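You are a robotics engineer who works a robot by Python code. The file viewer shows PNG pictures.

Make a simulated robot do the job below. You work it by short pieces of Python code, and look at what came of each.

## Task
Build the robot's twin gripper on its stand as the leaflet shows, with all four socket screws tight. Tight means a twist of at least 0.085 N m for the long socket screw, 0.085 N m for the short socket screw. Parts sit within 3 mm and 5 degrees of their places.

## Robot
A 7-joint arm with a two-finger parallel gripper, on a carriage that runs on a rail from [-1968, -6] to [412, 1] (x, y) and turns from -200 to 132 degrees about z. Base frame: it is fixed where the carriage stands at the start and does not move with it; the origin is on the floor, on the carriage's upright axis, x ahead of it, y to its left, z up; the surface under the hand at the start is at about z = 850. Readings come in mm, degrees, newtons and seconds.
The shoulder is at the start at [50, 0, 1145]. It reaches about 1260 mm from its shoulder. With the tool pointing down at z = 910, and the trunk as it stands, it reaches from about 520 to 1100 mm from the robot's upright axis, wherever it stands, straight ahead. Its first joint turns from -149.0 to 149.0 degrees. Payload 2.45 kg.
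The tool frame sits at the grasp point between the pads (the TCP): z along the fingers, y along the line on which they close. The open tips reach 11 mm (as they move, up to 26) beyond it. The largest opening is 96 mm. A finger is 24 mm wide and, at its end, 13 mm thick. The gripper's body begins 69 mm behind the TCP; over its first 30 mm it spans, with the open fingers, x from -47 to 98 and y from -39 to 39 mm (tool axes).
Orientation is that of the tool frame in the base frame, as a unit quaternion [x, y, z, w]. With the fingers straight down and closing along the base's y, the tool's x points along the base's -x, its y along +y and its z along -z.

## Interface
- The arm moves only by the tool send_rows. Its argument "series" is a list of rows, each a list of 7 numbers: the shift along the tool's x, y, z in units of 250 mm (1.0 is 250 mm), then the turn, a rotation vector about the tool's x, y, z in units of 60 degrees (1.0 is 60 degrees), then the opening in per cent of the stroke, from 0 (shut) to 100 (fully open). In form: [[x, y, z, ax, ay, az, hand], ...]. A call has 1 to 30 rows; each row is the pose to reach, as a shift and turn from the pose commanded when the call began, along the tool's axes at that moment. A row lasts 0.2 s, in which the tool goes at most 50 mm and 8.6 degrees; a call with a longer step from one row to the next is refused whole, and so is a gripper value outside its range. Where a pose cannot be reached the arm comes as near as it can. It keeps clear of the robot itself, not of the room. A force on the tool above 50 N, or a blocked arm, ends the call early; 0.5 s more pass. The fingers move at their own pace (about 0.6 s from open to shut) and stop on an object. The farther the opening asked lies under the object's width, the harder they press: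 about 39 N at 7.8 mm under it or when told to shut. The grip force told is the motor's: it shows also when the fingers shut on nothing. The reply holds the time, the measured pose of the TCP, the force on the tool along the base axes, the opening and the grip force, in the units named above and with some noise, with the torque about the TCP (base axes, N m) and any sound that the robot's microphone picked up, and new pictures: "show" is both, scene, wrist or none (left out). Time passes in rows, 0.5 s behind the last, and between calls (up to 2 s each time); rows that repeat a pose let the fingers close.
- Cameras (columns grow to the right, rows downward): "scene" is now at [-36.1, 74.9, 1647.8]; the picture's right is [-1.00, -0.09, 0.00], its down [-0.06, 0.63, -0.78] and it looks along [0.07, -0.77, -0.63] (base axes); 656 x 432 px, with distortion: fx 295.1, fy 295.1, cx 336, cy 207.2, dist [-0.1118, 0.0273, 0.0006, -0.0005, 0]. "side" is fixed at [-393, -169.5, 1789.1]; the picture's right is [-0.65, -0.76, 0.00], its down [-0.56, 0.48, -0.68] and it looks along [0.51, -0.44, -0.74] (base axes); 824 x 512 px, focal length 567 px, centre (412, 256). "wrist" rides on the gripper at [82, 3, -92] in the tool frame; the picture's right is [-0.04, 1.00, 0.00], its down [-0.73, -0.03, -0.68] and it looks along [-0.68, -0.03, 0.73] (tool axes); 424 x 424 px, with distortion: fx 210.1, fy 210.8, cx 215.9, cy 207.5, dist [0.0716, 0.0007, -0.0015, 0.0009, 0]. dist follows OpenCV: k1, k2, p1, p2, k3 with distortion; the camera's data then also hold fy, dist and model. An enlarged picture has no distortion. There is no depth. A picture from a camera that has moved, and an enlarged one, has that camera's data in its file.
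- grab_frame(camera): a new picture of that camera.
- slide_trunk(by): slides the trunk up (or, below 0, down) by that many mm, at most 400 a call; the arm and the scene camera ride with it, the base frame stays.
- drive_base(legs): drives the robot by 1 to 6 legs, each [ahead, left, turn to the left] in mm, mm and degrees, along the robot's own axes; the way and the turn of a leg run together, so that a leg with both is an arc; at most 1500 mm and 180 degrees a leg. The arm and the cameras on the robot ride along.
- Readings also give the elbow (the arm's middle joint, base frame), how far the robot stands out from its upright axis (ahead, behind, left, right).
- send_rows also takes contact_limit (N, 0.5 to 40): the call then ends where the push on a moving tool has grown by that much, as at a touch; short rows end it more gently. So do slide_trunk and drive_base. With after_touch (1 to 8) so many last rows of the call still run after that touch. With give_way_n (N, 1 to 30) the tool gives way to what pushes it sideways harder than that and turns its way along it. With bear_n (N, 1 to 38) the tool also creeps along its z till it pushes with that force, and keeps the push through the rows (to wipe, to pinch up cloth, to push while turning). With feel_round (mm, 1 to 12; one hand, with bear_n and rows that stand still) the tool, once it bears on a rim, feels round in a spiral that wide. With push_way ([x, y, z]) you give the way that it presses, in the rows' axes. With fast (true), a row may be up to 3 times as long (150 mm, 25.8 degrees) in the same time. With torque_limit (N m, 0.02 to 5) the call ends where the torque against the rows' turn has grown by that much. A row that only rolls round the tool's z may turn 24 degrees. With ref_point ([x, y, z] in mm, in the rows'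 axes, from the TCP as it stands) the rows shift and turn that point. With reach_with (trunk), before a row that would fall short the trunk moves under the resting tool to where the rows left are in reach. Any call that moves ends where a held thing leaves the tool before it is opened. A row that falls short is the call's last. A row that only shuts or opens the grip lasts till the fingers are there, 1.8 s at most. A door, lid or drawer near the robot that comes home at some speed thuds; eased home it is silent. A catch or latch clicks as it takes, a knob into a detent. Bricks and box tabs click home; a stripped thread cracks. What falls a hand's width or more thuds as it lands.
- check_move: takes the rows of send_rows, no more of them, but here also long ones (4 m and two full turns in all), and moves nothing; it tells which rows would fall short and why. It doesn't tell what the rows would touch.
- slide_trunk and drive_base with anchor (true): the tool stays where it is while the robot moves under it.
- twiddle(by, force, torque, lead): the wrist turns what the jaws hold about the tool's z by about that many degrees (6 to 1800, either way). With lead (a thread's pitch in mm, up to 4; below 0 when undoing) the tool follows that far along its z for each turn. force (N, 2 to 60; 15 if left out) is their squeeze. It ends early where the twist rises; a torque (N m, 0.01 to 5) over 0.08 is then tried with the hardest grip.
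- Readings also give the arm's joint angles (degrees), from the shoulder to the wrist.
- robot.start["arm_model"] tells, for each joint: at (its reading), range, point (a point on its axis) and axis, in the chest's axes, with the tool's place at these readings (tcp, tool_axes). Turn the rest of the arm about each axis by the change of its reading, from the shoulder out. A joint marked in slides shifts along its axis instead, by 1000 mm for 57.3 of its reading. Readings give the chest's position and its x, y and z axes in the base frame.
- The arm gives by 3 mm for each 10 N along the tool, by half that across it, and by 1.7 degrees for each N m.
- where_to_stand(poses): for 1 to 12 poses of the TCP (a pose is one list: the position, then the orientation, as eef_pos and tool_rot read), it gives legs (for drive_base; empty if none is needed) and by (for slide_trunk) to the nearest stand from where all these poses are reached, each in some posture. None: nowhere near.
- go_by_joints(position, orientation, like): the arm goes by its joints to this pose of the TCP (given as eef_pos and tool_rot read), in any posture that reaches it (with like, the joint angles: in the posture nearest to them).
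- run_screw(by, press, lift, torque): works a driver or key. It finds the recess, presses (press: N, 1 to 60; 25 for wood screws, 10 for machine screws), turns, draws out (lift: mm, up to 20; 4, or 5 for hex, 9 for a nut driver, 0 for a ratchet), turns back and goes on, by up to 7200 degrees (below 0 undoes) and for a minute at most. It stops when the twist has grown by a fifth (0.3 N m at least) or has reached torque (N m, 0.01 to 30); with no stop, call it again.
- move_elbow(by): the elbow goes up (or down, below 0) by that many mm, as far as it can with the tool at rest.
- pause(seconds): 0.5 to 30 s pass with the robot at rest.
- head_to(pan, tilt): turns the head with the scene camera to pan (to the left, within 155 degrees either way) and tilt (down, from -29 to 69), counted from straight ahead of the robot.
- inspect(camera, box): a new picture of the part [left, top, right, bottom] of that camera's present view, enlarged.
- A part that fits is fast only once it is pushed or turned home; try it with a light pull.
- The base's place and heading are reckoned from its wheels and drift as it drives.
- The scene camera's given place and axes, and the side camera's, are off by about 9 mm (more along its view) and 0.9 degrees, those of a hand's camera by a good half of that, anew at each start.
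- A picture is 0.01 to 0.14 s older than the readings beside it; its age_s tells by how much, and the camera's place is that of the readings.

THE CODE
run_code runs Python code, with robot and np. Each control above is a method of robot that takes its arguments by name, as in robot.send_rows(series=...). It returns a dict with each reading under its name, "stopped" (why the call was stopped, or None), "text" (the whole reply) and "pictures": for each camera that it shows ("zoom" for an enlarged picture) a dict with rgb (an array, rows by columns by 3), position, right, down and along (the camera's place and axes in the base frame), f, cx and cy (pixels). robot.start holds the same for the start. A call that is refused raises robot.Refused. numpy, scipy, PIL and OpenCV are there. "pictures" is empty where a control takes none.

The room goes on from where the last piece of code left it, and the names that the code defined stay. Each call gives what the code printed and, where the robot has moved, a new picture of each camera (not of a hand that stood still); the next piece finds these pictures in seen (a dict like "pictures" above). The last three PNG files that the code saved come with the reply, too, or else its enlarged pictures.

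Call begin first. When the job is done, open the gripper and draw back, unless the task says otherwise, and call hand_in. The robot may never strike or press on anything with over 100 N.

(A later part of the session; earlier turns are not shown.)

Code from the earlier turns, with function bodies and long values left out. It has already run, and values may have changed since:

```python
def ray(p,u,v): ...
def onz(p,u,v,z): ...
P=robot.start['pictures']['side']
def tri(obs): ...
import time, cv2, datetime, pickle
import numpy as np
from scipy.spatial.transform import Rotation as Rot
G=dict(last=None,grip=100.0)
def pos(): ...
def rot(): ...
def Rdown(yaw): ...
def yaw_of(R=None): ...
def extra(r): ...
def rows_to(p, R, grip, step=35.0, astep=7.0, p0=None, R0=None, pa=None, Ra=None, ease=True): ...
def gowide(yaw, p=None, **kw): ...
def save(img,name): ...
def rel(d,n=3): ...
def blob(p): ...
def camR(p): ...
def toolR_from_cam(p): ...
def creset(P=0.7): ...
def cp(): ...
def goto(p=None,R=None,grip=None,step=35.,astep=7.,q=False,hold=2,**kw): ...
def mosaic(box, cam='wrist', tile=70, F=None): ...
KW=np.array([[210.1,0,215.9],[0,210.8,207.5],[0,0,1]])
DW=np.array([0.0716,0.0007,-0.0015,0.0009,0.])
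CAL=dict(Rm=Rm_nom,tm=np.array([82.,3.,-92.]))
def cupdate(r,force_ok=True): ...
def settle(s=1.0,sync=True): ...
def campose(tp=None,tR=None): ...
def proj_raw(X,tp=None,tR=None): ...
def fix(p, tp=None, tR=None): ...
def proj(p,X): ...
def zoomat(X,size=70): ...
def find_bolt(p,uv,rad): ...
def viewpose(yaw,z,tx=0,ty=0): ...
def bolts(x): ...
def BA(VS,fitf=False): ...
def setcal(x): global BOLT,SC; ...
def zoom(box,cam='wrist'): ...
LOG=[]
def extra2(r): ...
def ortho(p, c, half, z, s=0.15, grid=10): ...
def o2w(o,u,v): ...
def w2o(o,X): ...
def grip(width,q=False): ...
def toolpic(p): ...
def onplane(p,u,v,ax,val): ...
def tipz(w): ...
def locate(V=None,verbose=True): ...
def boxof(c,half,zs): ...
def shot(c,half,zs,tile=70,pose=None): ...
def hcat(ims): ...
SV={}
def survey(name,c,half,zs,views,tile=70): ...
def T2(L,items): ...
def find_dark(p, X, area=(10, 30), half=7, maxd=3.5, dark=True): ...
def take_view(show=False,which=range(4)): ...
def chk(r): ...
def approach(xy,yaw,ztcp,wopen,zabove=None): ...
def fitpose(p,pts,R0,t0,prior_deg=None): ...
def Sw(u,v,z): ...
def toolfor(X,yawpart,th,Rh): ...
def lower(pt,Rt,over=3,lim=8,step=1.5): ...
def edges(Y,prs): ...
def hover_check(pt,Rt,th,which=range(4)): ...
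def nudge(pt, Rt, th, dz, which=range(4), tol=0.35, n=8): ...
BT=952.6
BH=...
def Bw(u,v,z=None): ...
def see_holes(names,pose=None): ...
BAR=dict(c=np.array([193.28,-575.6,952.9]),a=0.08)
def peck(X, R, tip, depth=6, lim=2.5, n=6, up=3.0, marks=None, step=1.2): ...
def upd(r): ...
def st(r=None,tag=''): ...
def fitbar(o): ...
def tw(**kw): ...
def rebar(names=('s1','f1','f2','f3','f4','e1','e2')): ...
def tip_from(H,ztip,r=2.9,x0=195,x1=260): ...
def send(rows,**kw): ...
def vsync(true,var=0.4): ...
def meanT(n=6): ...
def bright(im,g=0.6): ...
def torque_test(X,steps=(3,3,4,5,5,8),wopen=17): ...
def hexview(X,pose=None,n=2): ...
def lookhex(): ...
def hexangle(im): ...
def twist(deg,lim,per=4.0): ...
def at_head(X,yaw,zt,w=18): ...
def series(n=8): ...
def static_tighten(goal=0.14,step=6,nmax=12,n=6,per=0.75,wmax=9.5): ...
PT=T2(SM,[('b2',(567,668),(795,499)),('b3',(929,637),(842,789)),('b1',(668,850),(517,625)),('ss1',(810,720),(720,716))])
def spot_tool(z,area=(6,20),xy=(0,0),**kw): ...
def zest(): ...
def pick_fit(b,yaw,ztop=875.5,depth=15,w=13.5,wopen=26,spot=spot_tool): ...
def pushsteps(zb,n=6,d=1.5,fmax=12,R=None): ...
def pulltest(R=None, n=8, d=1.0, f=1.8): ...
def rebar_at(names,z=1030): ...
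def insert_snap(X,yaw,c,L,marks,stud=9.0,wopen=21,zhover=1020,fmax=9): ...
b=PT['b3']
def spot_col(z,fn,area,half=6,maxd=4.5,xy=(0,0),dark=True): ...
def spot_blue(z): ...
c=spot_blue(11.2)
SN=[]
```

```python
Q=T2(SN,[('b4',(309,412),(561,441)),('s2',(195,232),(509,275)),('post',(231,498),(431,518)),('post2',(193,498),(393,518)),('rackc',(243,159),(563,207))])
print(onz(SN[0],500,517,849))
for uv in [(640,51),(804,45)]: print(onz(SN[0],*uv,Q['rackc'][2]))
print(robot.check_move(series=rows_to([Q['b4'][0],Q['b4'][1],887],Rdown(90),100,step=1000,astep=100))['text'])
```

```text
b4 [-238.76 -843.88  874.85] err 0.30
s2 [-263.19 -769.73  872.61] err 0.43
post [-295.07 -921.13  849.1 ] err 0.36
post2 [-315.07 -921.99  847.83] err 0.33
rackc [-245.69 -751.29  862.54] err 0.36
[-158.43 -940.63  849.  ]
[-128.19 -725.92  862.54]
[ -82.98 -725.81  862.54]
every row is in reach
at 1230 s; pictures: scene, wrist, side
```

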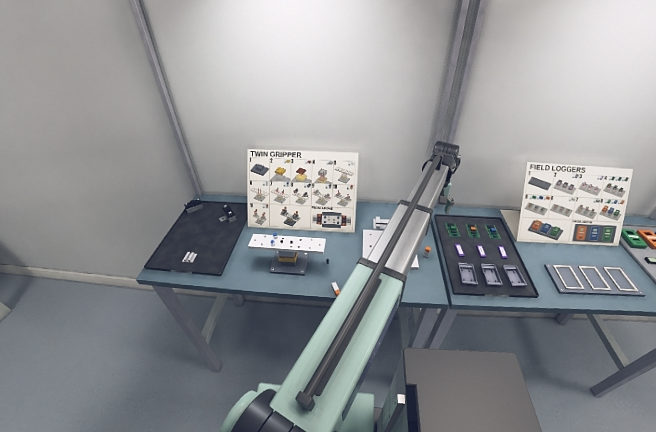

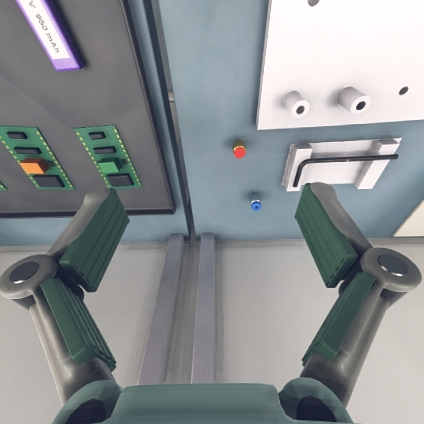

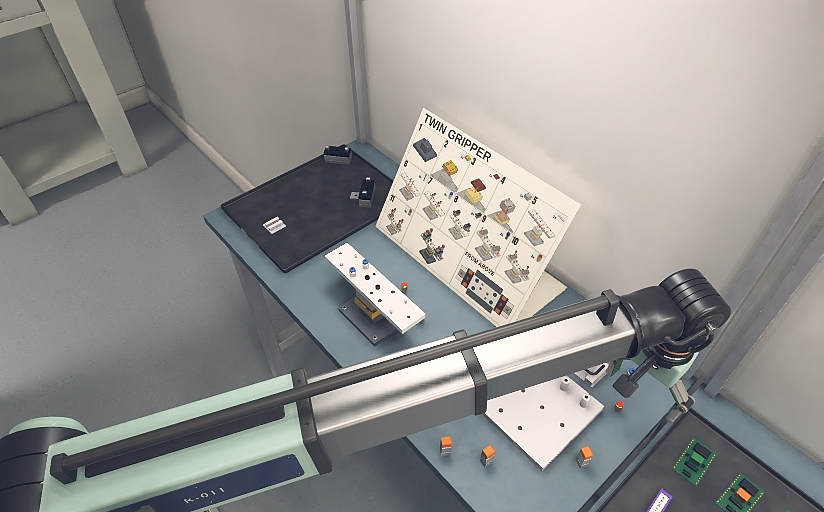

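```python
b=Q['b4']
chk(goto([b[0],-800,960],90,grip=24/.96,q=True,step=20)); chk(goto([b[0],b[1],935],90,q=True,step=8,contact_limit=5)); settle(0.5)
c=pick_fit(b,90,depth=14,wopen=24,spot=spot_blue)
chk(goto([b[0],b[1]+20,950],90,q=True,step=15)); chk(goto([-150,-680,1040],90,q=True,hold=0))
rebar_at(('f1','f3','e1','e2'),z=1040)
insert_snap(Bw(-42,16),180,c,26.5,['e1','f3'])
```

```text
offset [ 2.14  0.33 32.96]
offset [ 0.6   1.44 11.8 ]
offset [-0.69  0.5  12.03]
grip t 1243.6 p [-239.3 -844.   887.7] yaw 90.00 zax [-0.001, 0.001, -1.0] F [0.4, -0.2, 0.3] T [-0.01, 0.03, 0.0] w 13.7 gf 38.7
in hand [-0.91 -0.12 12.03] w 13.7
locate n 2 cost 4.1 p [ 191.52 -573.67 1039.99] p-cmd [-1.13  0.49 -0.29] p-meas [-0.38  0.63 -0.51] dR [0.15 0.15 0.02]
bar c [ 192.81 -574.65] ang -0.22 scale 0.9987
  hover true-cmd [0.9  0.67] bias [0.45 0.34]
   >> stopped in row 8: contact
STOP t 1263.6 p [ 151.1 -557.8  988.7] yaw -179.89 zax [0.004, 0.002, -1.0] F [2.4, 0.1, -0.7] T [0.01, -0.08, 0.03] w 13.7 gf 39.2
 peck 0 dz -2.7 xy [1.14 0.57] F [2.4, 0.1, -0.7]
  cmd 4.2 meas 2.8 F [3.11 0.17 0.84]
  cmd 5.7 meas 3.8 F [2.59 0.28 0.55]
  cmd 6.2 meas 5.1 F [2.24 0.38 0.71]
  cmd 7.7 meas 8.1 F [ 2.45 -0.54  0.27]
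  cmd 9.2 meas 7.7 F [2.53 0.59 0.65]
  cmd 10.7 meas 7.8 F [1.51 0.12 2.65]
   >> heard: snap
!! off target [ 1.45  0.55 -4.14]
  cmd 12.2 meas 8.0 F [1.29 1.83 7.68]
!! off target [ 1.35  0.35 -3.54]
  cmd 13.7 meas 10.1 F [-0.07  0.41 10.39]
snap True depth 10.1
  up z 981.4 Fz 2.49
  up z 983.1 Fz -2.31
holds True
at 1284 s; pictures: scene, wrist, side, 1596_zoom.png, 1603_zoom.png, 1604_zoom.png
```

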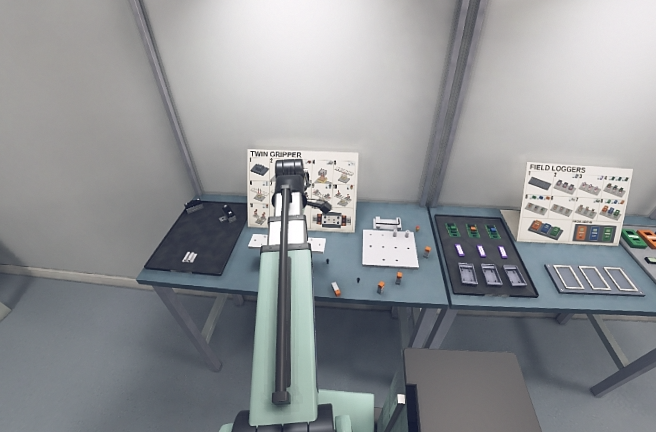

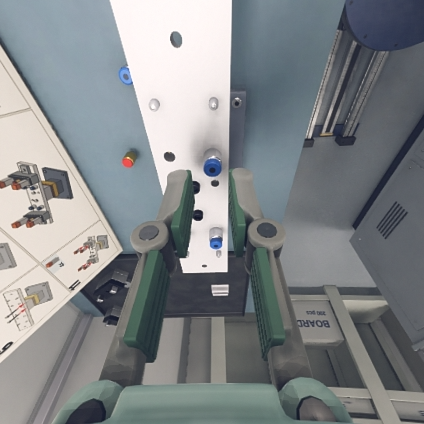

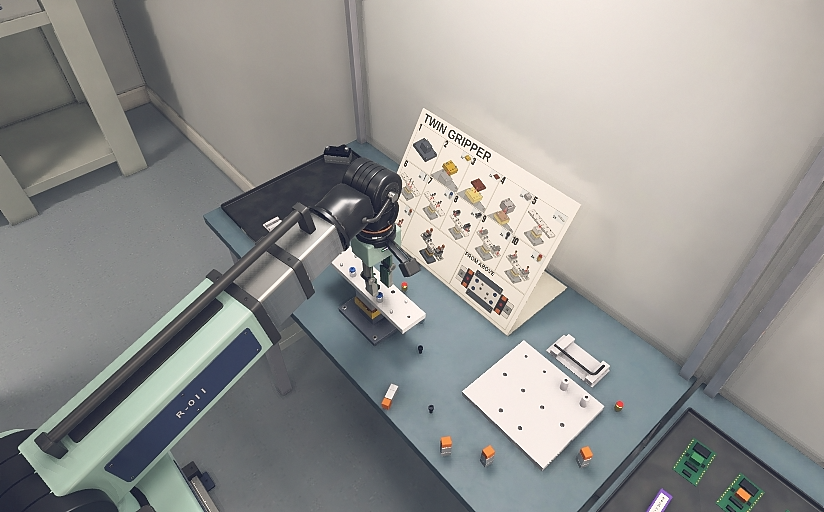

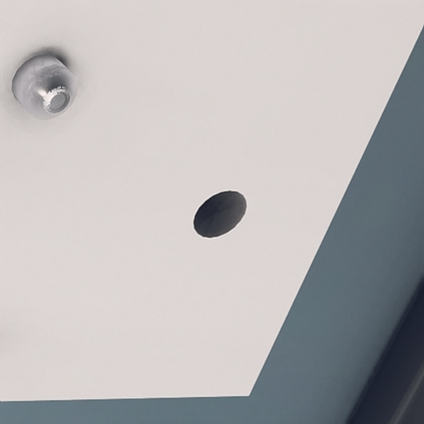

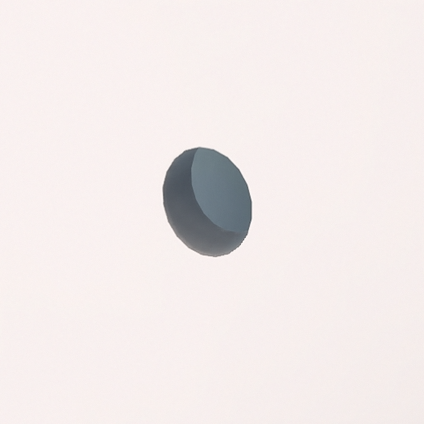

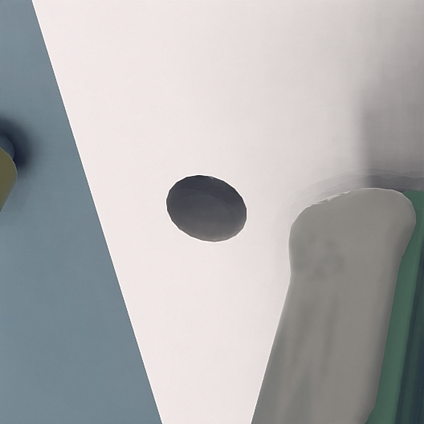

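```python
def spot_world(X,fn,area,half=8,maxd=6,dark=True):
    q=fix(zoomat(X)); G['H']=q
    g=fn(q['rgb'].astype(float)).clip(0,255).astype(np.uint8)
    f=find_dark(dict(q,rgb=np.dstack([g]*3)),np.array(X,float),area,half=half,maxd=maxd,dark=dark)
    return None if f is None else f[0]
fblue=lambda I:2*(I[...,2]-I[...,0])+20
def Rtilt(yaw,t): return Rdown(yaw)*Rot.from_euler('y',t,degrees=True)   # t>0: fingers point to the camera side, wrist leans away
R20=Rtilt(90,20); print(R20.as_matrix())
b=np.array([117,-633.5,875.5])
chk(goto([117,-660,1030],90,grip=24/.96,q=True)); chk(goto([117,-680,990],R20,q=True))
def tcp_for(b,R,depth,w): return np.array(b)-[0,0,depth]-R.apply([0,0,tipz(w)])
T=tcp_for(b,R20,11,13.5); print(T)
chk(goto(T-R20.apply([0,0,50]),R20,step=8,contact_limit=4)); settle()
p=zoom([350,270,470,370],'side'); save(p['rgb'],'s0')
print(proj_raw(b))
```

```text
[[ 0.    1.    0.  ]
 [ 0.94  0.    0.34]
 [ 0.34  0.   -0.94]]
[ 117.   -642.33  888.77]
 t 1291.8 p [ 115.9 -659.6  937.2] yaw 90.20 zax [-0.006, 0.34, -0.94] F [-0.3, -0.4, 0.5] T [-0.01, -0.02, 0.02] w 23.9 gf 0.0
[[212.97 148.39]]
at 1293 s; pictures: scene, wrist, side, s0.png
```

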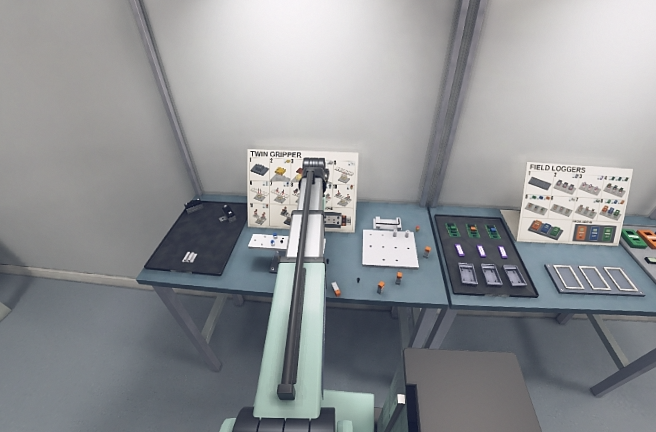

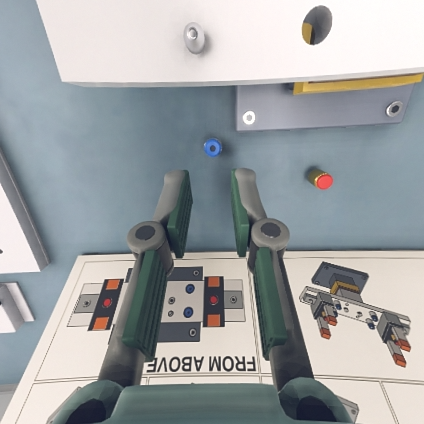

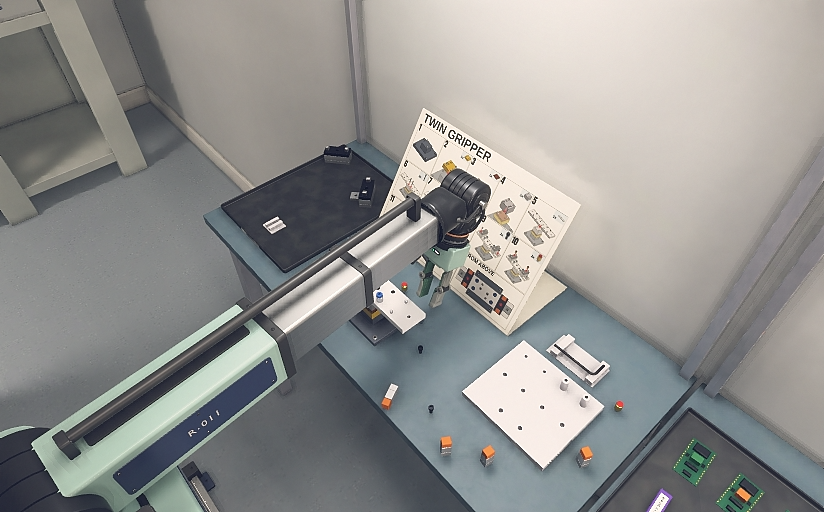

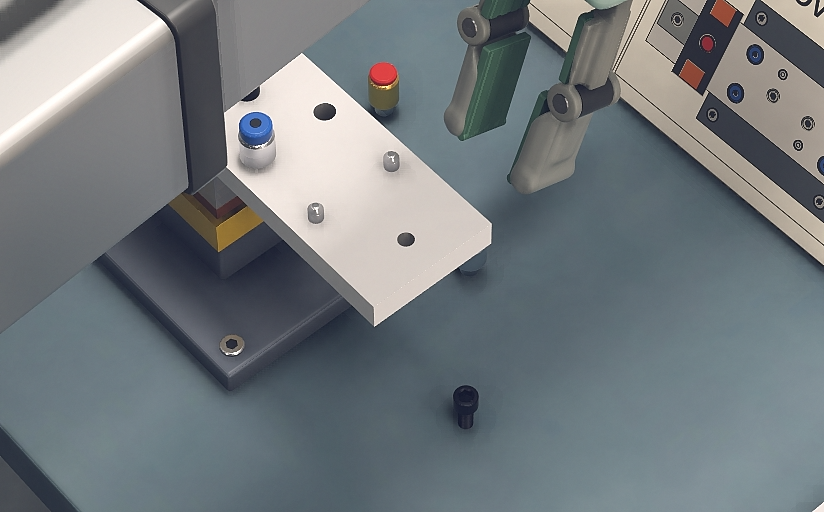

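```python
bb=spot_world(b,fblue,(6,20)); print(bb)
T=tcp_for(bb,R20,11.5,13.5)
chk(goto(T-R20.apply([0,0,15]),R20,step=4,contact_limit=3)); settle(0.6)
bb2=spot_world(bb,fblue,(6,20)); print(bb2)
T=tcp_for((bb+bb2)/2,R20,11.5,13.5)
chk(goto(T,R20,step=2.5,contact_limit=3)); settle(0.6)
bb3=spot_world(bb,fblue,(6,20)); print(bb3); q=G['H']
ctool=q['tRe'].inv().apply(bb3-q['tpe']); print('top in tool',ctool)
assert abs(ctool[1])<1.3
grip(16.5,q=True); grip(0)
chk(goto(cp()+[0,-3,10],R20,step=3,contact_limit=4)); chk(goto(cp()+[0,-35,95],R20,step=10,contact_limit=5)); settle(0.6)
H=toolpic(zoom([175,150,245,220])); save(H['rgb'],'h')
```

```text
[ 116.71 -633.43  875.5 ]
 t 1295.5 p [ 116.9 -645.8  901.2] yaw 89.63 zax [-0.002, 0.34, -0.941] F [-0.5, -0.6, 0.8] T [0.02, -0.02, -0.05] w 23.9 gf 0.1
[ 117.17 -633.96  875.5 ]
 t 1298.3 p [ 118.  -644.1  889.3] yaw 90.17 zax [-0.0, 0.348, -0.938] F [-0.2, -0.6, -0.2] T [0.03, -0.03, 0.01] w 23.9 gf 0.0
[ 117.16 -634.01  875.5 ]
top in tool [ 4.19 -0.37 15.82]
grip t 1301.7 p [ 118.  -644.1  889.3] yaw 90.17 zax [-0.0, 0.348, -0.938] F [0.2, -1.5, -0.2] T [0.0, -0.01, 0.04] w 13.7 gf 38.6
 t 1303.5 p [ 116.6 -645.3  897.8] yaw 90.25 zax [-0.001, 0.34, -0.94] F [1.1, 1.2, -0.6] T [-0.02, 0.04, -0.03] w 13.7 gf 39.3
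 t 1308.4 p [ 115.5 -681.1  992.8] yaw 90.25 zax [-0.001, 0.34, -0.94] F [-0.4, 0.5, -0.5] T [-0.01, 0.01, -0.02] w 13.7 gf 38.2
at 1309 s; pictures: scene, wrist, side, h.png
```

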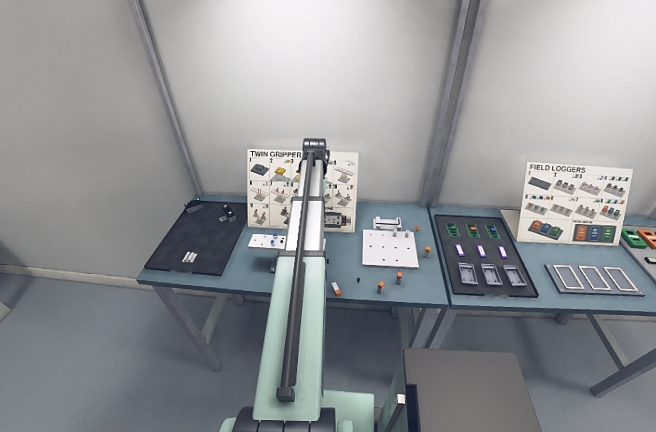

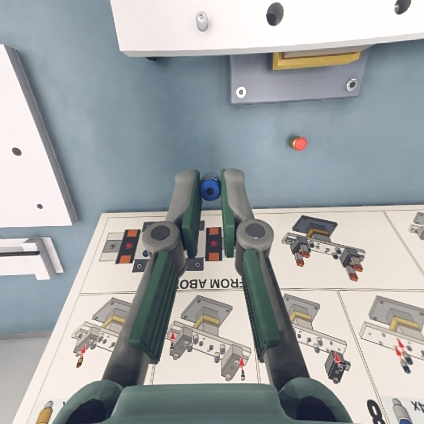

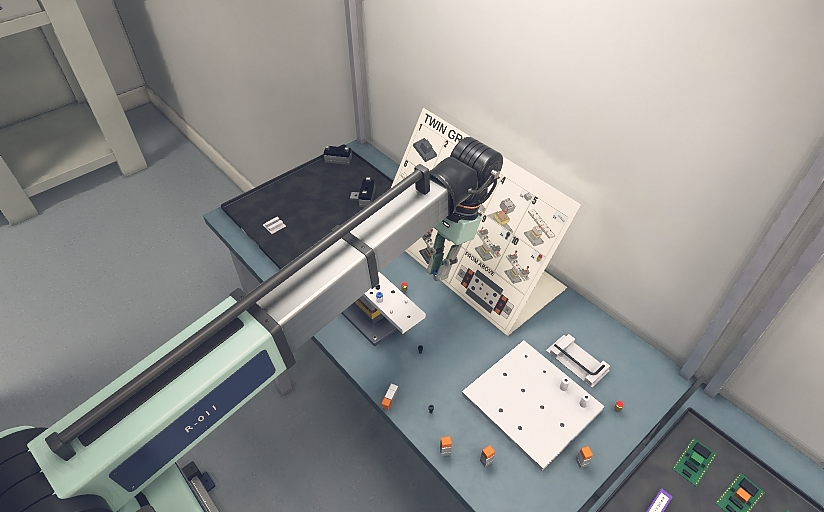

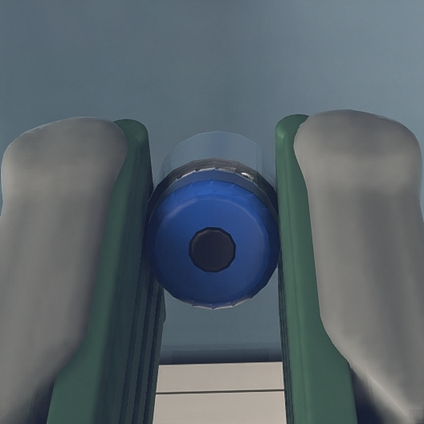

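```python
print(proj(H,[ctool[0],0,ctool[2]]))
Rg=q['tRe']; down_t=Rg.inv().apply([0,0,-1.])
o_,d_=ray(H,213,249); ctop=o_+d_*((ctool-o_)@down_t)/(d_@down_t); print(ctop)
tip=ctop+26.5*down_t
def insert_snap2(X,R,tip,marks,wopen=21,fmax=9,hover=35,back=None):
    base=X-R.apply(tip); zb=base[2]
    chk(goto(base+[0,0,hover],R,q=True)); settle(0.5)
    chk(goto(base+[0,0,9],R,q=True,step=10)); settle(0.5)
    n0=len(LOG)
    ok=peck(X,R,tip,depth=5,marks=marks,lim=3.5)
    assert ok
    for k in range(9):
        r=goto(cp()-[0,0,1.5],None,step=0.75,q=True,hold=3)
        F=np.array(r['mean force']); print('  cmd %.1f meas %.1f'%(zb-cp()[2],zb-pos()[2]),'F',F)
        if F[2]>fmax or r['stopped']: break
    snap=any('heard' in l['text'] for l in LOG[n0:]); print('snap',snap,'depth %.1f'%(zb-pos()[2]))
    goto(cp()+[0,0,max(0,F[2]*0.3-0.5)],step=1,q=True)
    hold=pulltest(n=5); print('holds',hold)
    if hold and snap:
        grip(wopen,q=True); chk(goto(cp()+[0,0,35],step=10,q=True))
    return hold
Ri=Rot.from_euler('z',90,degrees=True)*Rg
chk(goto([130,-640,1030],Rot.from_euler('z',45,degrees=True)*Rg,q=True,hold=0))
insert_snap2(Bw(-42,-16),Ri,tip,['e1'])
```

```text
[[213.42 249.39]]
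[ 4.23 -0.04 15.83]
  hover true-cmd [0.16 0.74] bias [0.08 0.37]
 peck 0 dz -5.2 xy [0.58 1.53] F [-0.6, 1.5, 0.6]
  cmd 6.5 meas 6.1 F [0.95 0.38 0.09]
  cmd 7.9 meas 7.3 F [ 0.31 -0.05  0.15]
  cmd 9.3 meas 8.3 F [ 0.31 -0.1  -0.11]
   >> heard: snap
  cmd 10.8 meas 8.6 F [-0.12 -0.78  5.25]
!! off target [ 1.21  0.18 -3.48]
  cmd 12.3 meas 8.8 F [0.71 0.07 7.27]
!! off target [-0.29 -0.02 -4.98]
  cmd 13.8 meas 8.8 F [-0.88 -1.07 12.31]
snap True depth 8.8
  up z 984.2 Fz -0.24
  up z 984.4 Fz 0.29
  up z 983.7 Fz -3.84
holds True
at 1340 s; pictures: scene, wrist, side, 1650_zoom.png
```

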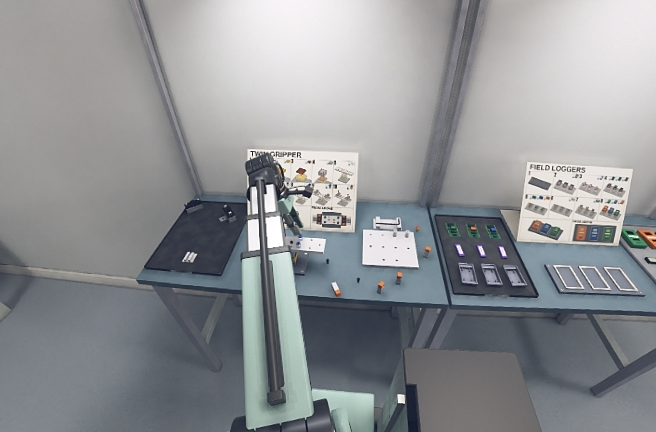

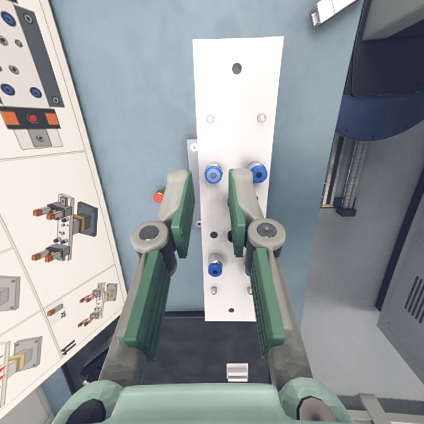

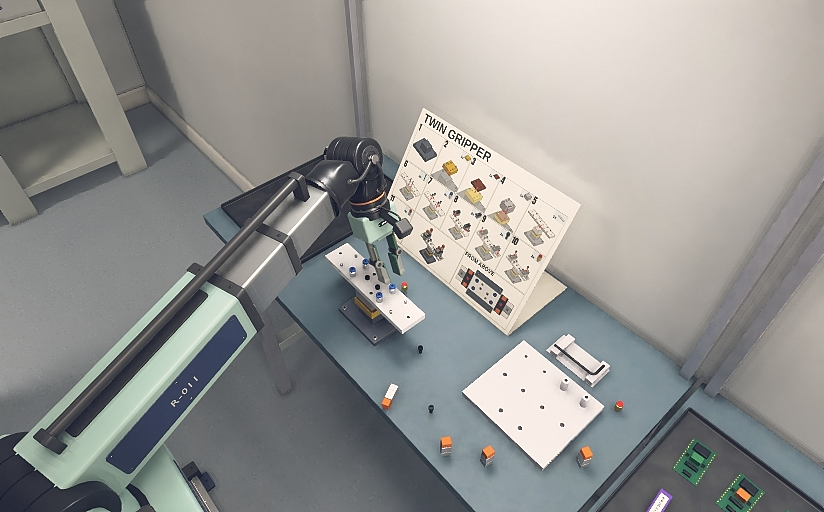

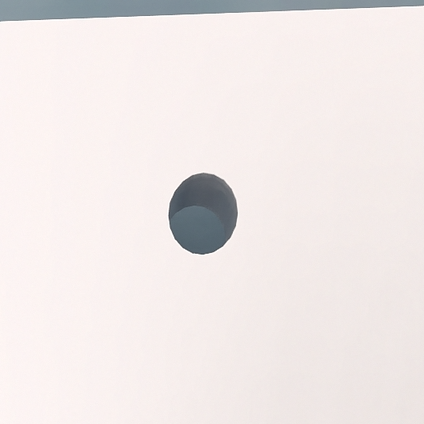

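```python
chk(goto([200,-590,1060],135,q=True,hold=0)); chk(goto([480,-660,1020],90,grip=100,q=True))
L=[]
for p_ in ([470,-765,985],[580,-775,985],[700,-790,985]):
    chk(goto(p_,90,q=True)); settle()
    d={}
    if p_[0]<600: d['g2']=shot([497,-785],42,(853,895))
    if p_[0]>500: d['g1']=shot([662,-818],42,(853,895))
    L.append(d)
SV['g2']=[L[0]['g2'],L[1]['g2']]; SV['g1']=[L[1]['g1'],L[2]['g1']]
save(SV['g2'][0]['rgb'],'s0'); save(SV['g2'][1]['rgb'],'s1')
```

```text
!! off target [-0.6 -3.5  1.9]
at 1354 s; pictures: scene, wrist, side, s0.png, s1.png
```

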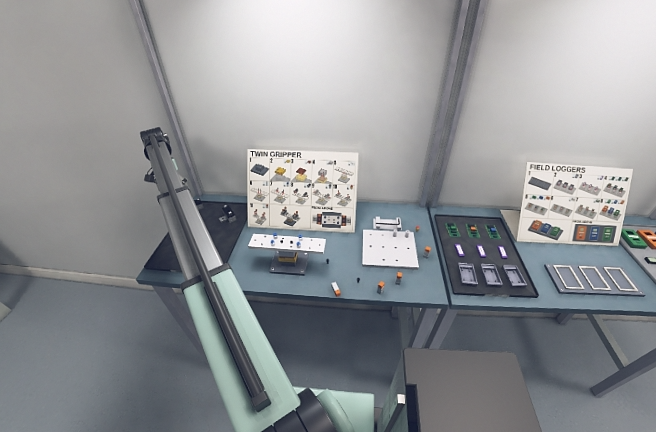

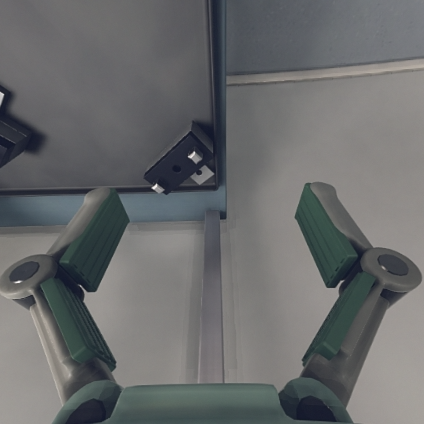

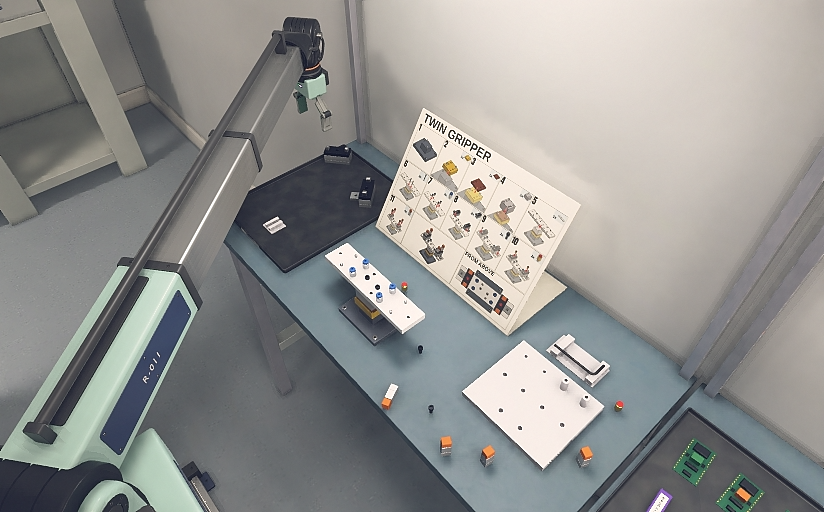

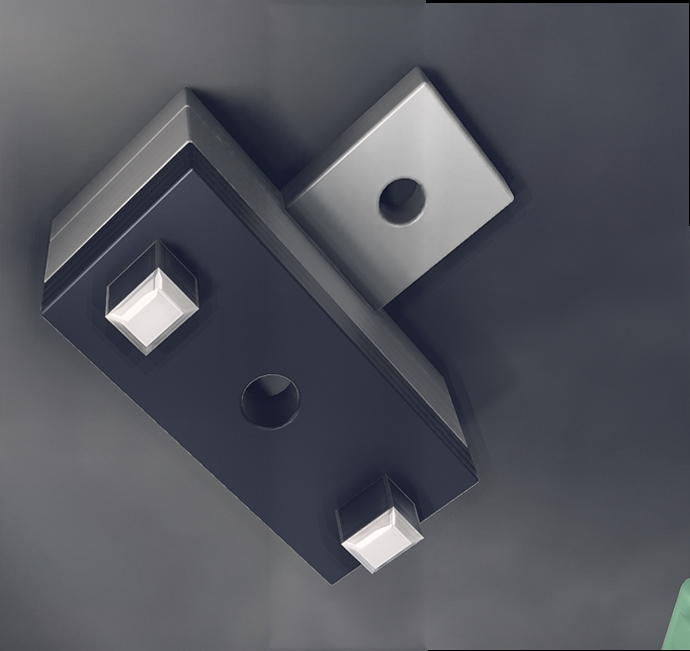

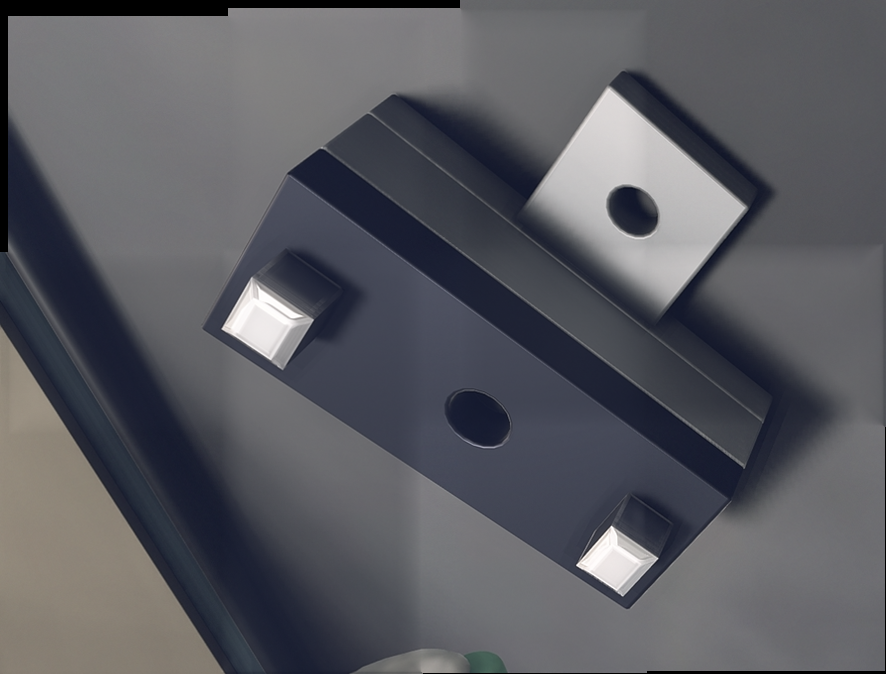

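```python
save(SV['g1'][0]['rgb'],'s0'); save(SV['g1'][1]['rgb'],'s1')
```

```text
at 1354 s; pictures: s0.png, s1.png
```

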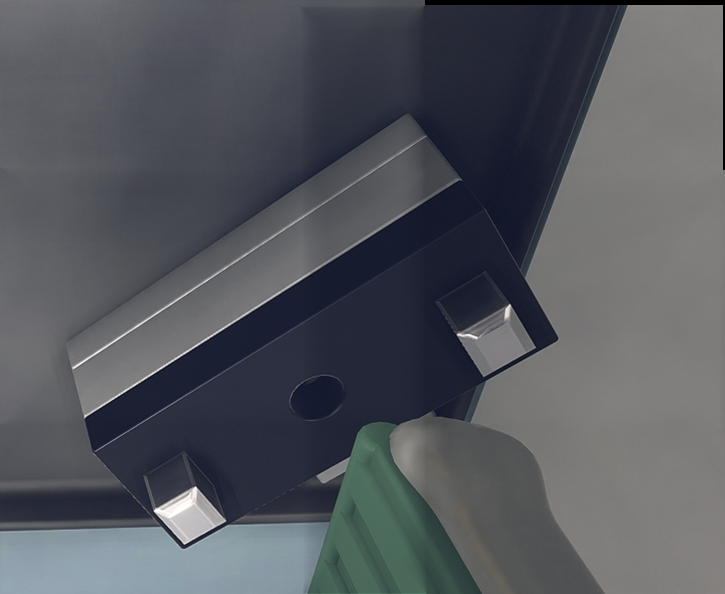

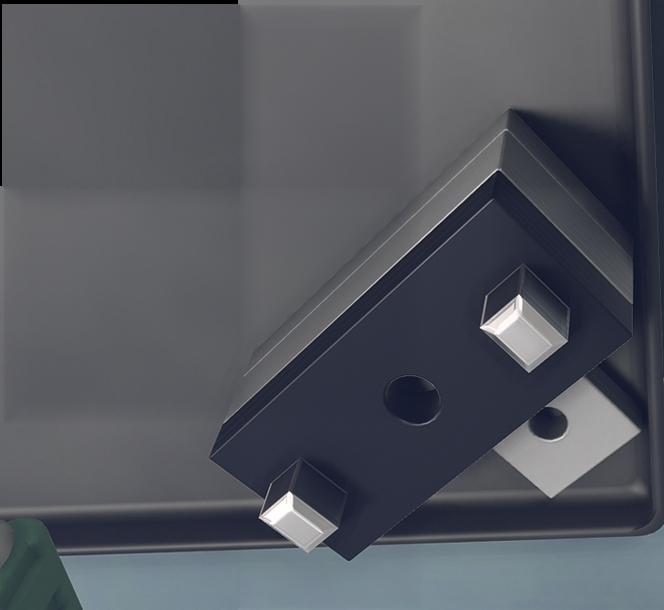

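```python
G2=T2(SV['g2'],[('c1',(193,167),(289,174)),('c2',(479,482),(731,502)),('c3',(333,585),(628,608)),('c4',(41,315),(203,328)),('b1',(187,88),(394,95)),('hole',(270,401),(478,418)),('tab',(402,201),(633,211)),('t1',(425,81),(610,86)),('t2',(514,199),(748,208)),('l1',(149,321),(262,331)),('l2',(380,546),(613,566)),('l1b',(157,241),(288,250)),('l1c',(159,268),(255,278)),('l1d',(198,305),(313,320))])
edges(G2,[('c1','c2'),('c2','c3'),('c4','c3'),('c4','c1'),('hole','tab'),('t1','t2'),('l1','l2'),('l1c','l1d')])
G1=T2(SV['g1'],[('c1',(93,451),(209,457)),('c2',(484,207),(496,198)),('c3',(558,341),(634,333)),('c4',(183,549),(348,562)),('hole',(317,398),(413,400)),('l1',(497,350),(525,340)),('l2',(191,522),(297,527))])
edges(G1,[('c1','c2'),('c2','c3'),('c4','c3'),('c4','c1'),('l2','l1')])
```

```text
c1 [ 479.06 -751.72  887.42] err 0.37
c2 [ 524.42 -801.7   887.14] err 0.44
c3 [ 502.78 -821.22  887.19] err 0.24
c4 [ 457.25 -771.89  887.09] err 0.22
b1 [ 479.02 -751.88  854.05] err 0.25
hole [ 490.69 -786.49  887.24] err 0.36
tab [ 512.12 -766.98  861.25] err 0.31
t1 [ 513.63 -749.84  860.78] err 0.35
t2 [ 529.47 -767.17  861.07] err 0.32
l1 [ 472.85 -767.89  898.01] err 0.20
l2 [ 507.82 -805.97  897.67] err 0.28
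l1b [ 474.11 -761.58  887.02] err 0.25
l1c [ 474.32 -761.39  896.47] err 0.34
l1d [ 479.49 -766.79  896.73] err 0.56
c1 c2 67.5 -47.77
c2 c3 29.14 -137.95
c4 c3 67.13 -47.29
c4 c1 29.71 42.76
hole tab 38.92 42.3
t1 t2 23.49 -47.59
l1 l2 51.7 -47.44
l1c l1d 7.48 -46.27
c1 [ 629.3  -832.95  888.05] err 0.36
c2 [ 681.52 -790.66  887.36] err 0.08
c3 [ 700.08 -813.24  887.85] err 0.67
c4 [ 647.91 -855.65  888.43] err 0.25
hole [ 664.56 -823.23  888.15] err 0.30
l1 [ 684.63 -807.48  898.6 ] err 0.53
l2 [ 644.52 -839.59  899.11] err 0.46
c1 c2 67.2 39.0
c2 c3 29.23 -50.58
c4 c3 67.24 39.11
c4 c1 29.36 129.34
l2 l1 51.38 38.68
at 1354 s; pictures: none, as the robot has not moved
```

```python
g2c=np.mean([G2[k] for k in('c1','c2','c3','c4','hole')],0); g1c=np.mean([G1[k] for k in('c1','c2','c3','c4','hole')],0)
chk(goto([g2c[0]+20,g2c[1]+10,980],42.5,grip=80/.96,q=True)); settle(0.6)
r=chk(approach(g2c,42.5,853.3+14+tipz(67),80,zabove=945))
grip(70,q=True); r=grip(58)
chk(goto(cp()+[0,0,10],step=4)); chk(goto(cp()+[0,20,110],step=25)); r=settle(); print(r['mean force'])
H=toolpic(mosaic([120,100,300,260],tile=85)); save(H['rgb'],'h')
```

```text
t 1361.7 p [ 490.  -786.6  889.1] yaw 42.20 zax [0.003, -0.001, -1.0] F [0.2, -0.1, 0.5] T [-0.02, 0.04, -0.01] w 79.8 gf 0.0
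grip t 1364.3 p [ 490.  -786.5  889.3] yaw 42.20 zax [0.001, 0.003, -1.0] F [0.2, -0.2, -0.1] T [-0.06, 0.0, -0.01] w 68.3 gf 37.7
 t 1365.8 p [ 491.6 -786.8  898.6] yaw 42.20 zax [0.002, 0.005, -1.0] F [0.8, -0.5, -1.9] T [0.02, -0.03, 0.0] w 68.3 gf 36.6
 t 1367.7 p [ 489.8 -764.8 1010. ] yaw 42.20 zax [0.002, 0.005, -1.0] F [-0.3, 0.4, -2.5] T [0.01, 0.01, -0.01] w 68.3 gf 37.3
[0.11, -0.05, -1.94]
at 1369 s; pictures: scene, wrist, side, h.png
```

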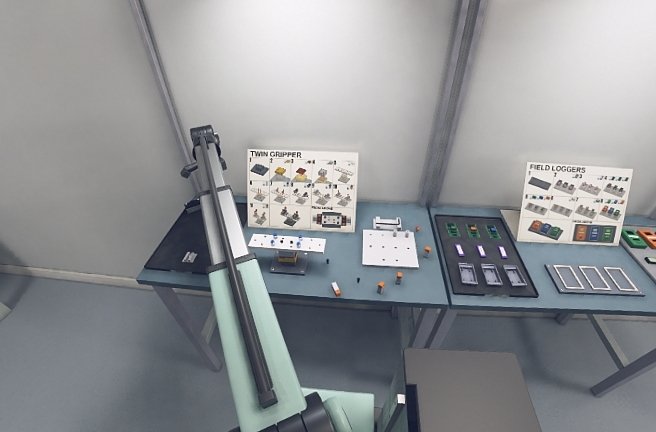

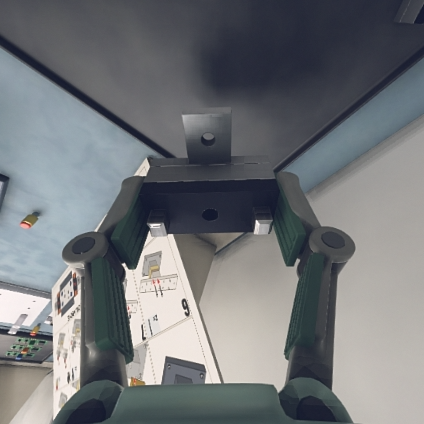

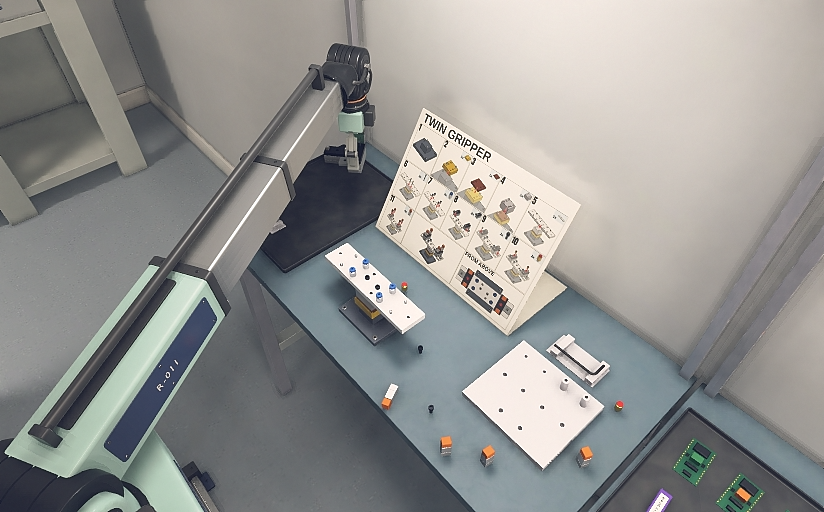

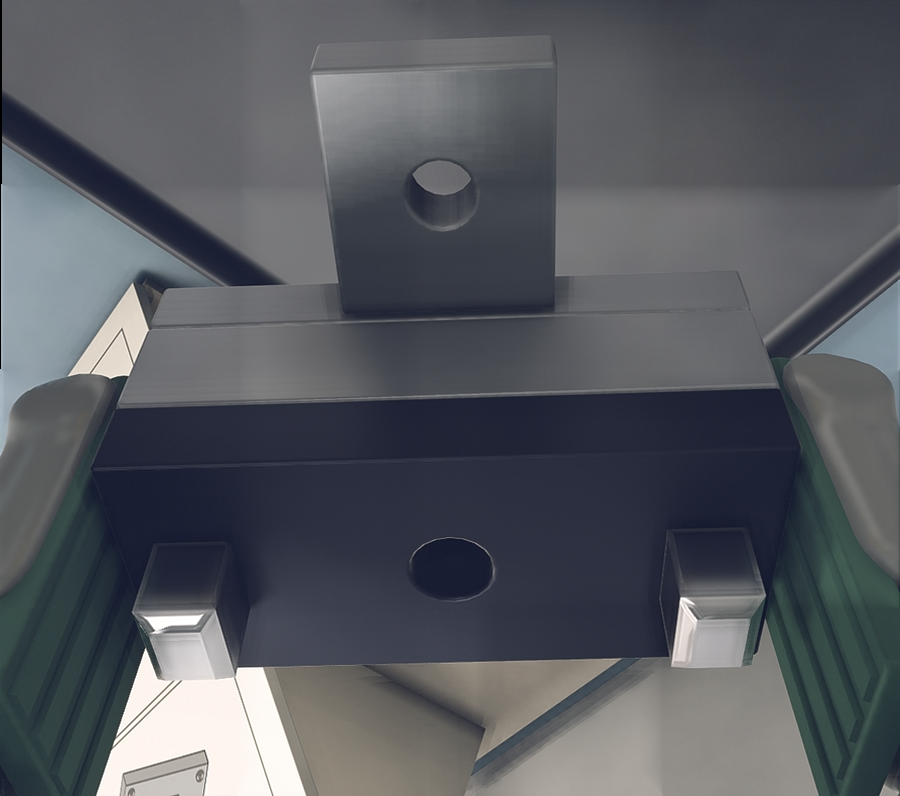

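```python
RU_pos=Rot.from_matrix(np.diag([1.,-1,-1]))
th,Rh=fitpose(H,[((0,0,34),(452,569)),((29,0,8),(442,195)),((15,34,34),(92,469)),((15,-34,34),(800,450)),((15,34,0),(165,288)),((15,-34,0),(739,270)),((41,12,8),(309,71)),((41,-12,8),(558,64))],RU_pos,[0,0,35],prior_deg=0.1)
G['F0']=np.array([0,0,-1.95])
chk(goto([400,-600,1060],70,q=True,hold=0))
rebar_at(('e1','e2'),z=1060)
pt,Rt=toolfor(Bw(78,0),BAR['a'],th,Rh); print(pt,yaw_of(Rt))
chk(goto(pt+[0,0,65],Rt,q=True)); chk(goto(pt+[0,0,30],Rt,step=10)); settle()
H2=toolpic(mosaic([130,40,290,200],tile=85)); save(H2['rgb'],'h')
o=see_holes(['e2']); 
for n,(X,a,q) in o.items(): print(n,X-Bw(*BH[n]))
```

```text
fit t [-0.45  0.05 36.15] drot [-0.05  0.02 -0.24] rms 3.28 max 7.9
locate n 2 cost 1.4 p [ 194.5  -575.6  1058.97] p-cmd [ 0.47 -0.2  -0.63] p-meas [-0.3   0.1  -0.23] dR [ 0.05 -0.   -0.09]
bar c [ 192.65 -574.3 ] ang -0.49 scale 0.9995
[ 271.11 -574.97  989.05] -0.7333715507291502
 t 1379.1 p [ 270.  -573.7 1017.8] yaw -0.34 zax [0.0, 0.004, -1.0] F [0.3, 0.6, -2.3] T [-0.01, 0.01, 0.03] w 68.3 gf 36.8
at 1380 s; pictures: scene, wrist, side, h.png
```

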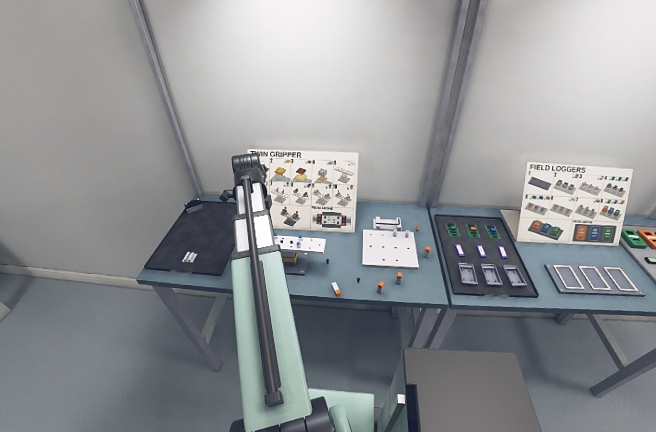

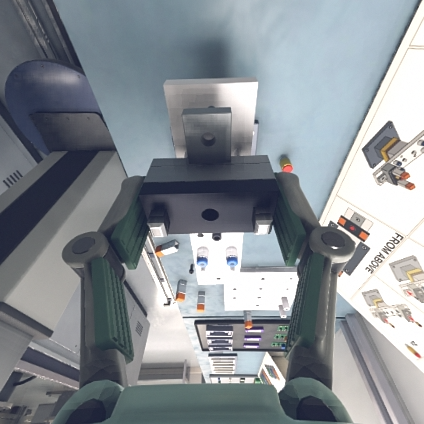

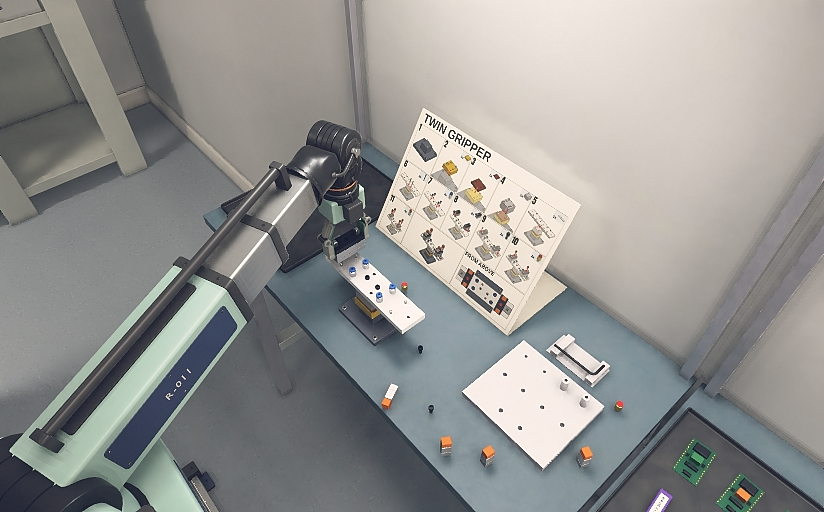

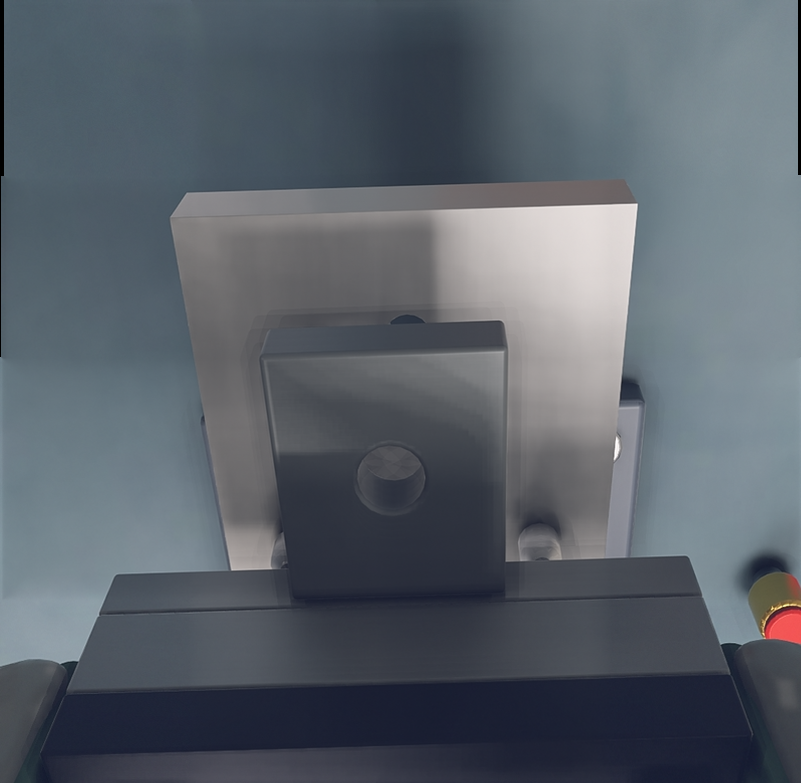

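```python
zt=zest()-BT-0.0
a=onplane(H2,170,217,2,zt); b=onplane(H2,637,204,2,zt); print(a,b,np.linalg.norm(a-b),'pins centre in tool',(a+b)/2-[44.1,0,0],'part',th)
e=(a+b)/2-[44.1,0,0]-th; e[2]=0; true=(pos()+cp())/2; print('err',rot().apply(e), 'cmd-true',cp()-true)
corr=rot().apply(e)+(true-cp()); corr[2]=0; print('corr',corr)
pt2=pt+corr*0.7
chk(goto(pt2+[0,0,10],Rt,step=6,q=True)); settle(0.5)
r=lower(pt2,Rt,over=2.5,lim=4)
H2=toolpic(mosaic([130,70,290,200],tile=85)); save(H2['rgb'],'h')
p=zoom([310,220,400,300],'side'); save(p['rgb'],'s0')
```

```text
[ 44.57 -26.58  65.58] [44.25 29.02 65.58] 55.59596651022071 pins centre in tool [ 0.31  1.22 65.58] part [-0.45  0.05 36.15]
err [ 0.75 -1.17 -0.  ] cmd-true [ 0.43 -0.39  0.58]
corr [ 0.32 -0.78  0.  ]
   >> stopped in row 13: contact
STOP t 1385.6 p [ 271.8 -575.5  988.2] yaw -0.92 zax [0.002, -0.002, -1.0] F [-0.5, 0.6, -1.5] T [0.04, 0.04, -0.01] w 68.3 gf 37.0
  dz [ 0.56  0.01 -0.85] F [-0.13, -0.1, -0.87] T [0.02, -0.06, -0.03] w 68.3
at 1386 s; pictures: scene, wrist, side, h.png, s0.png
```

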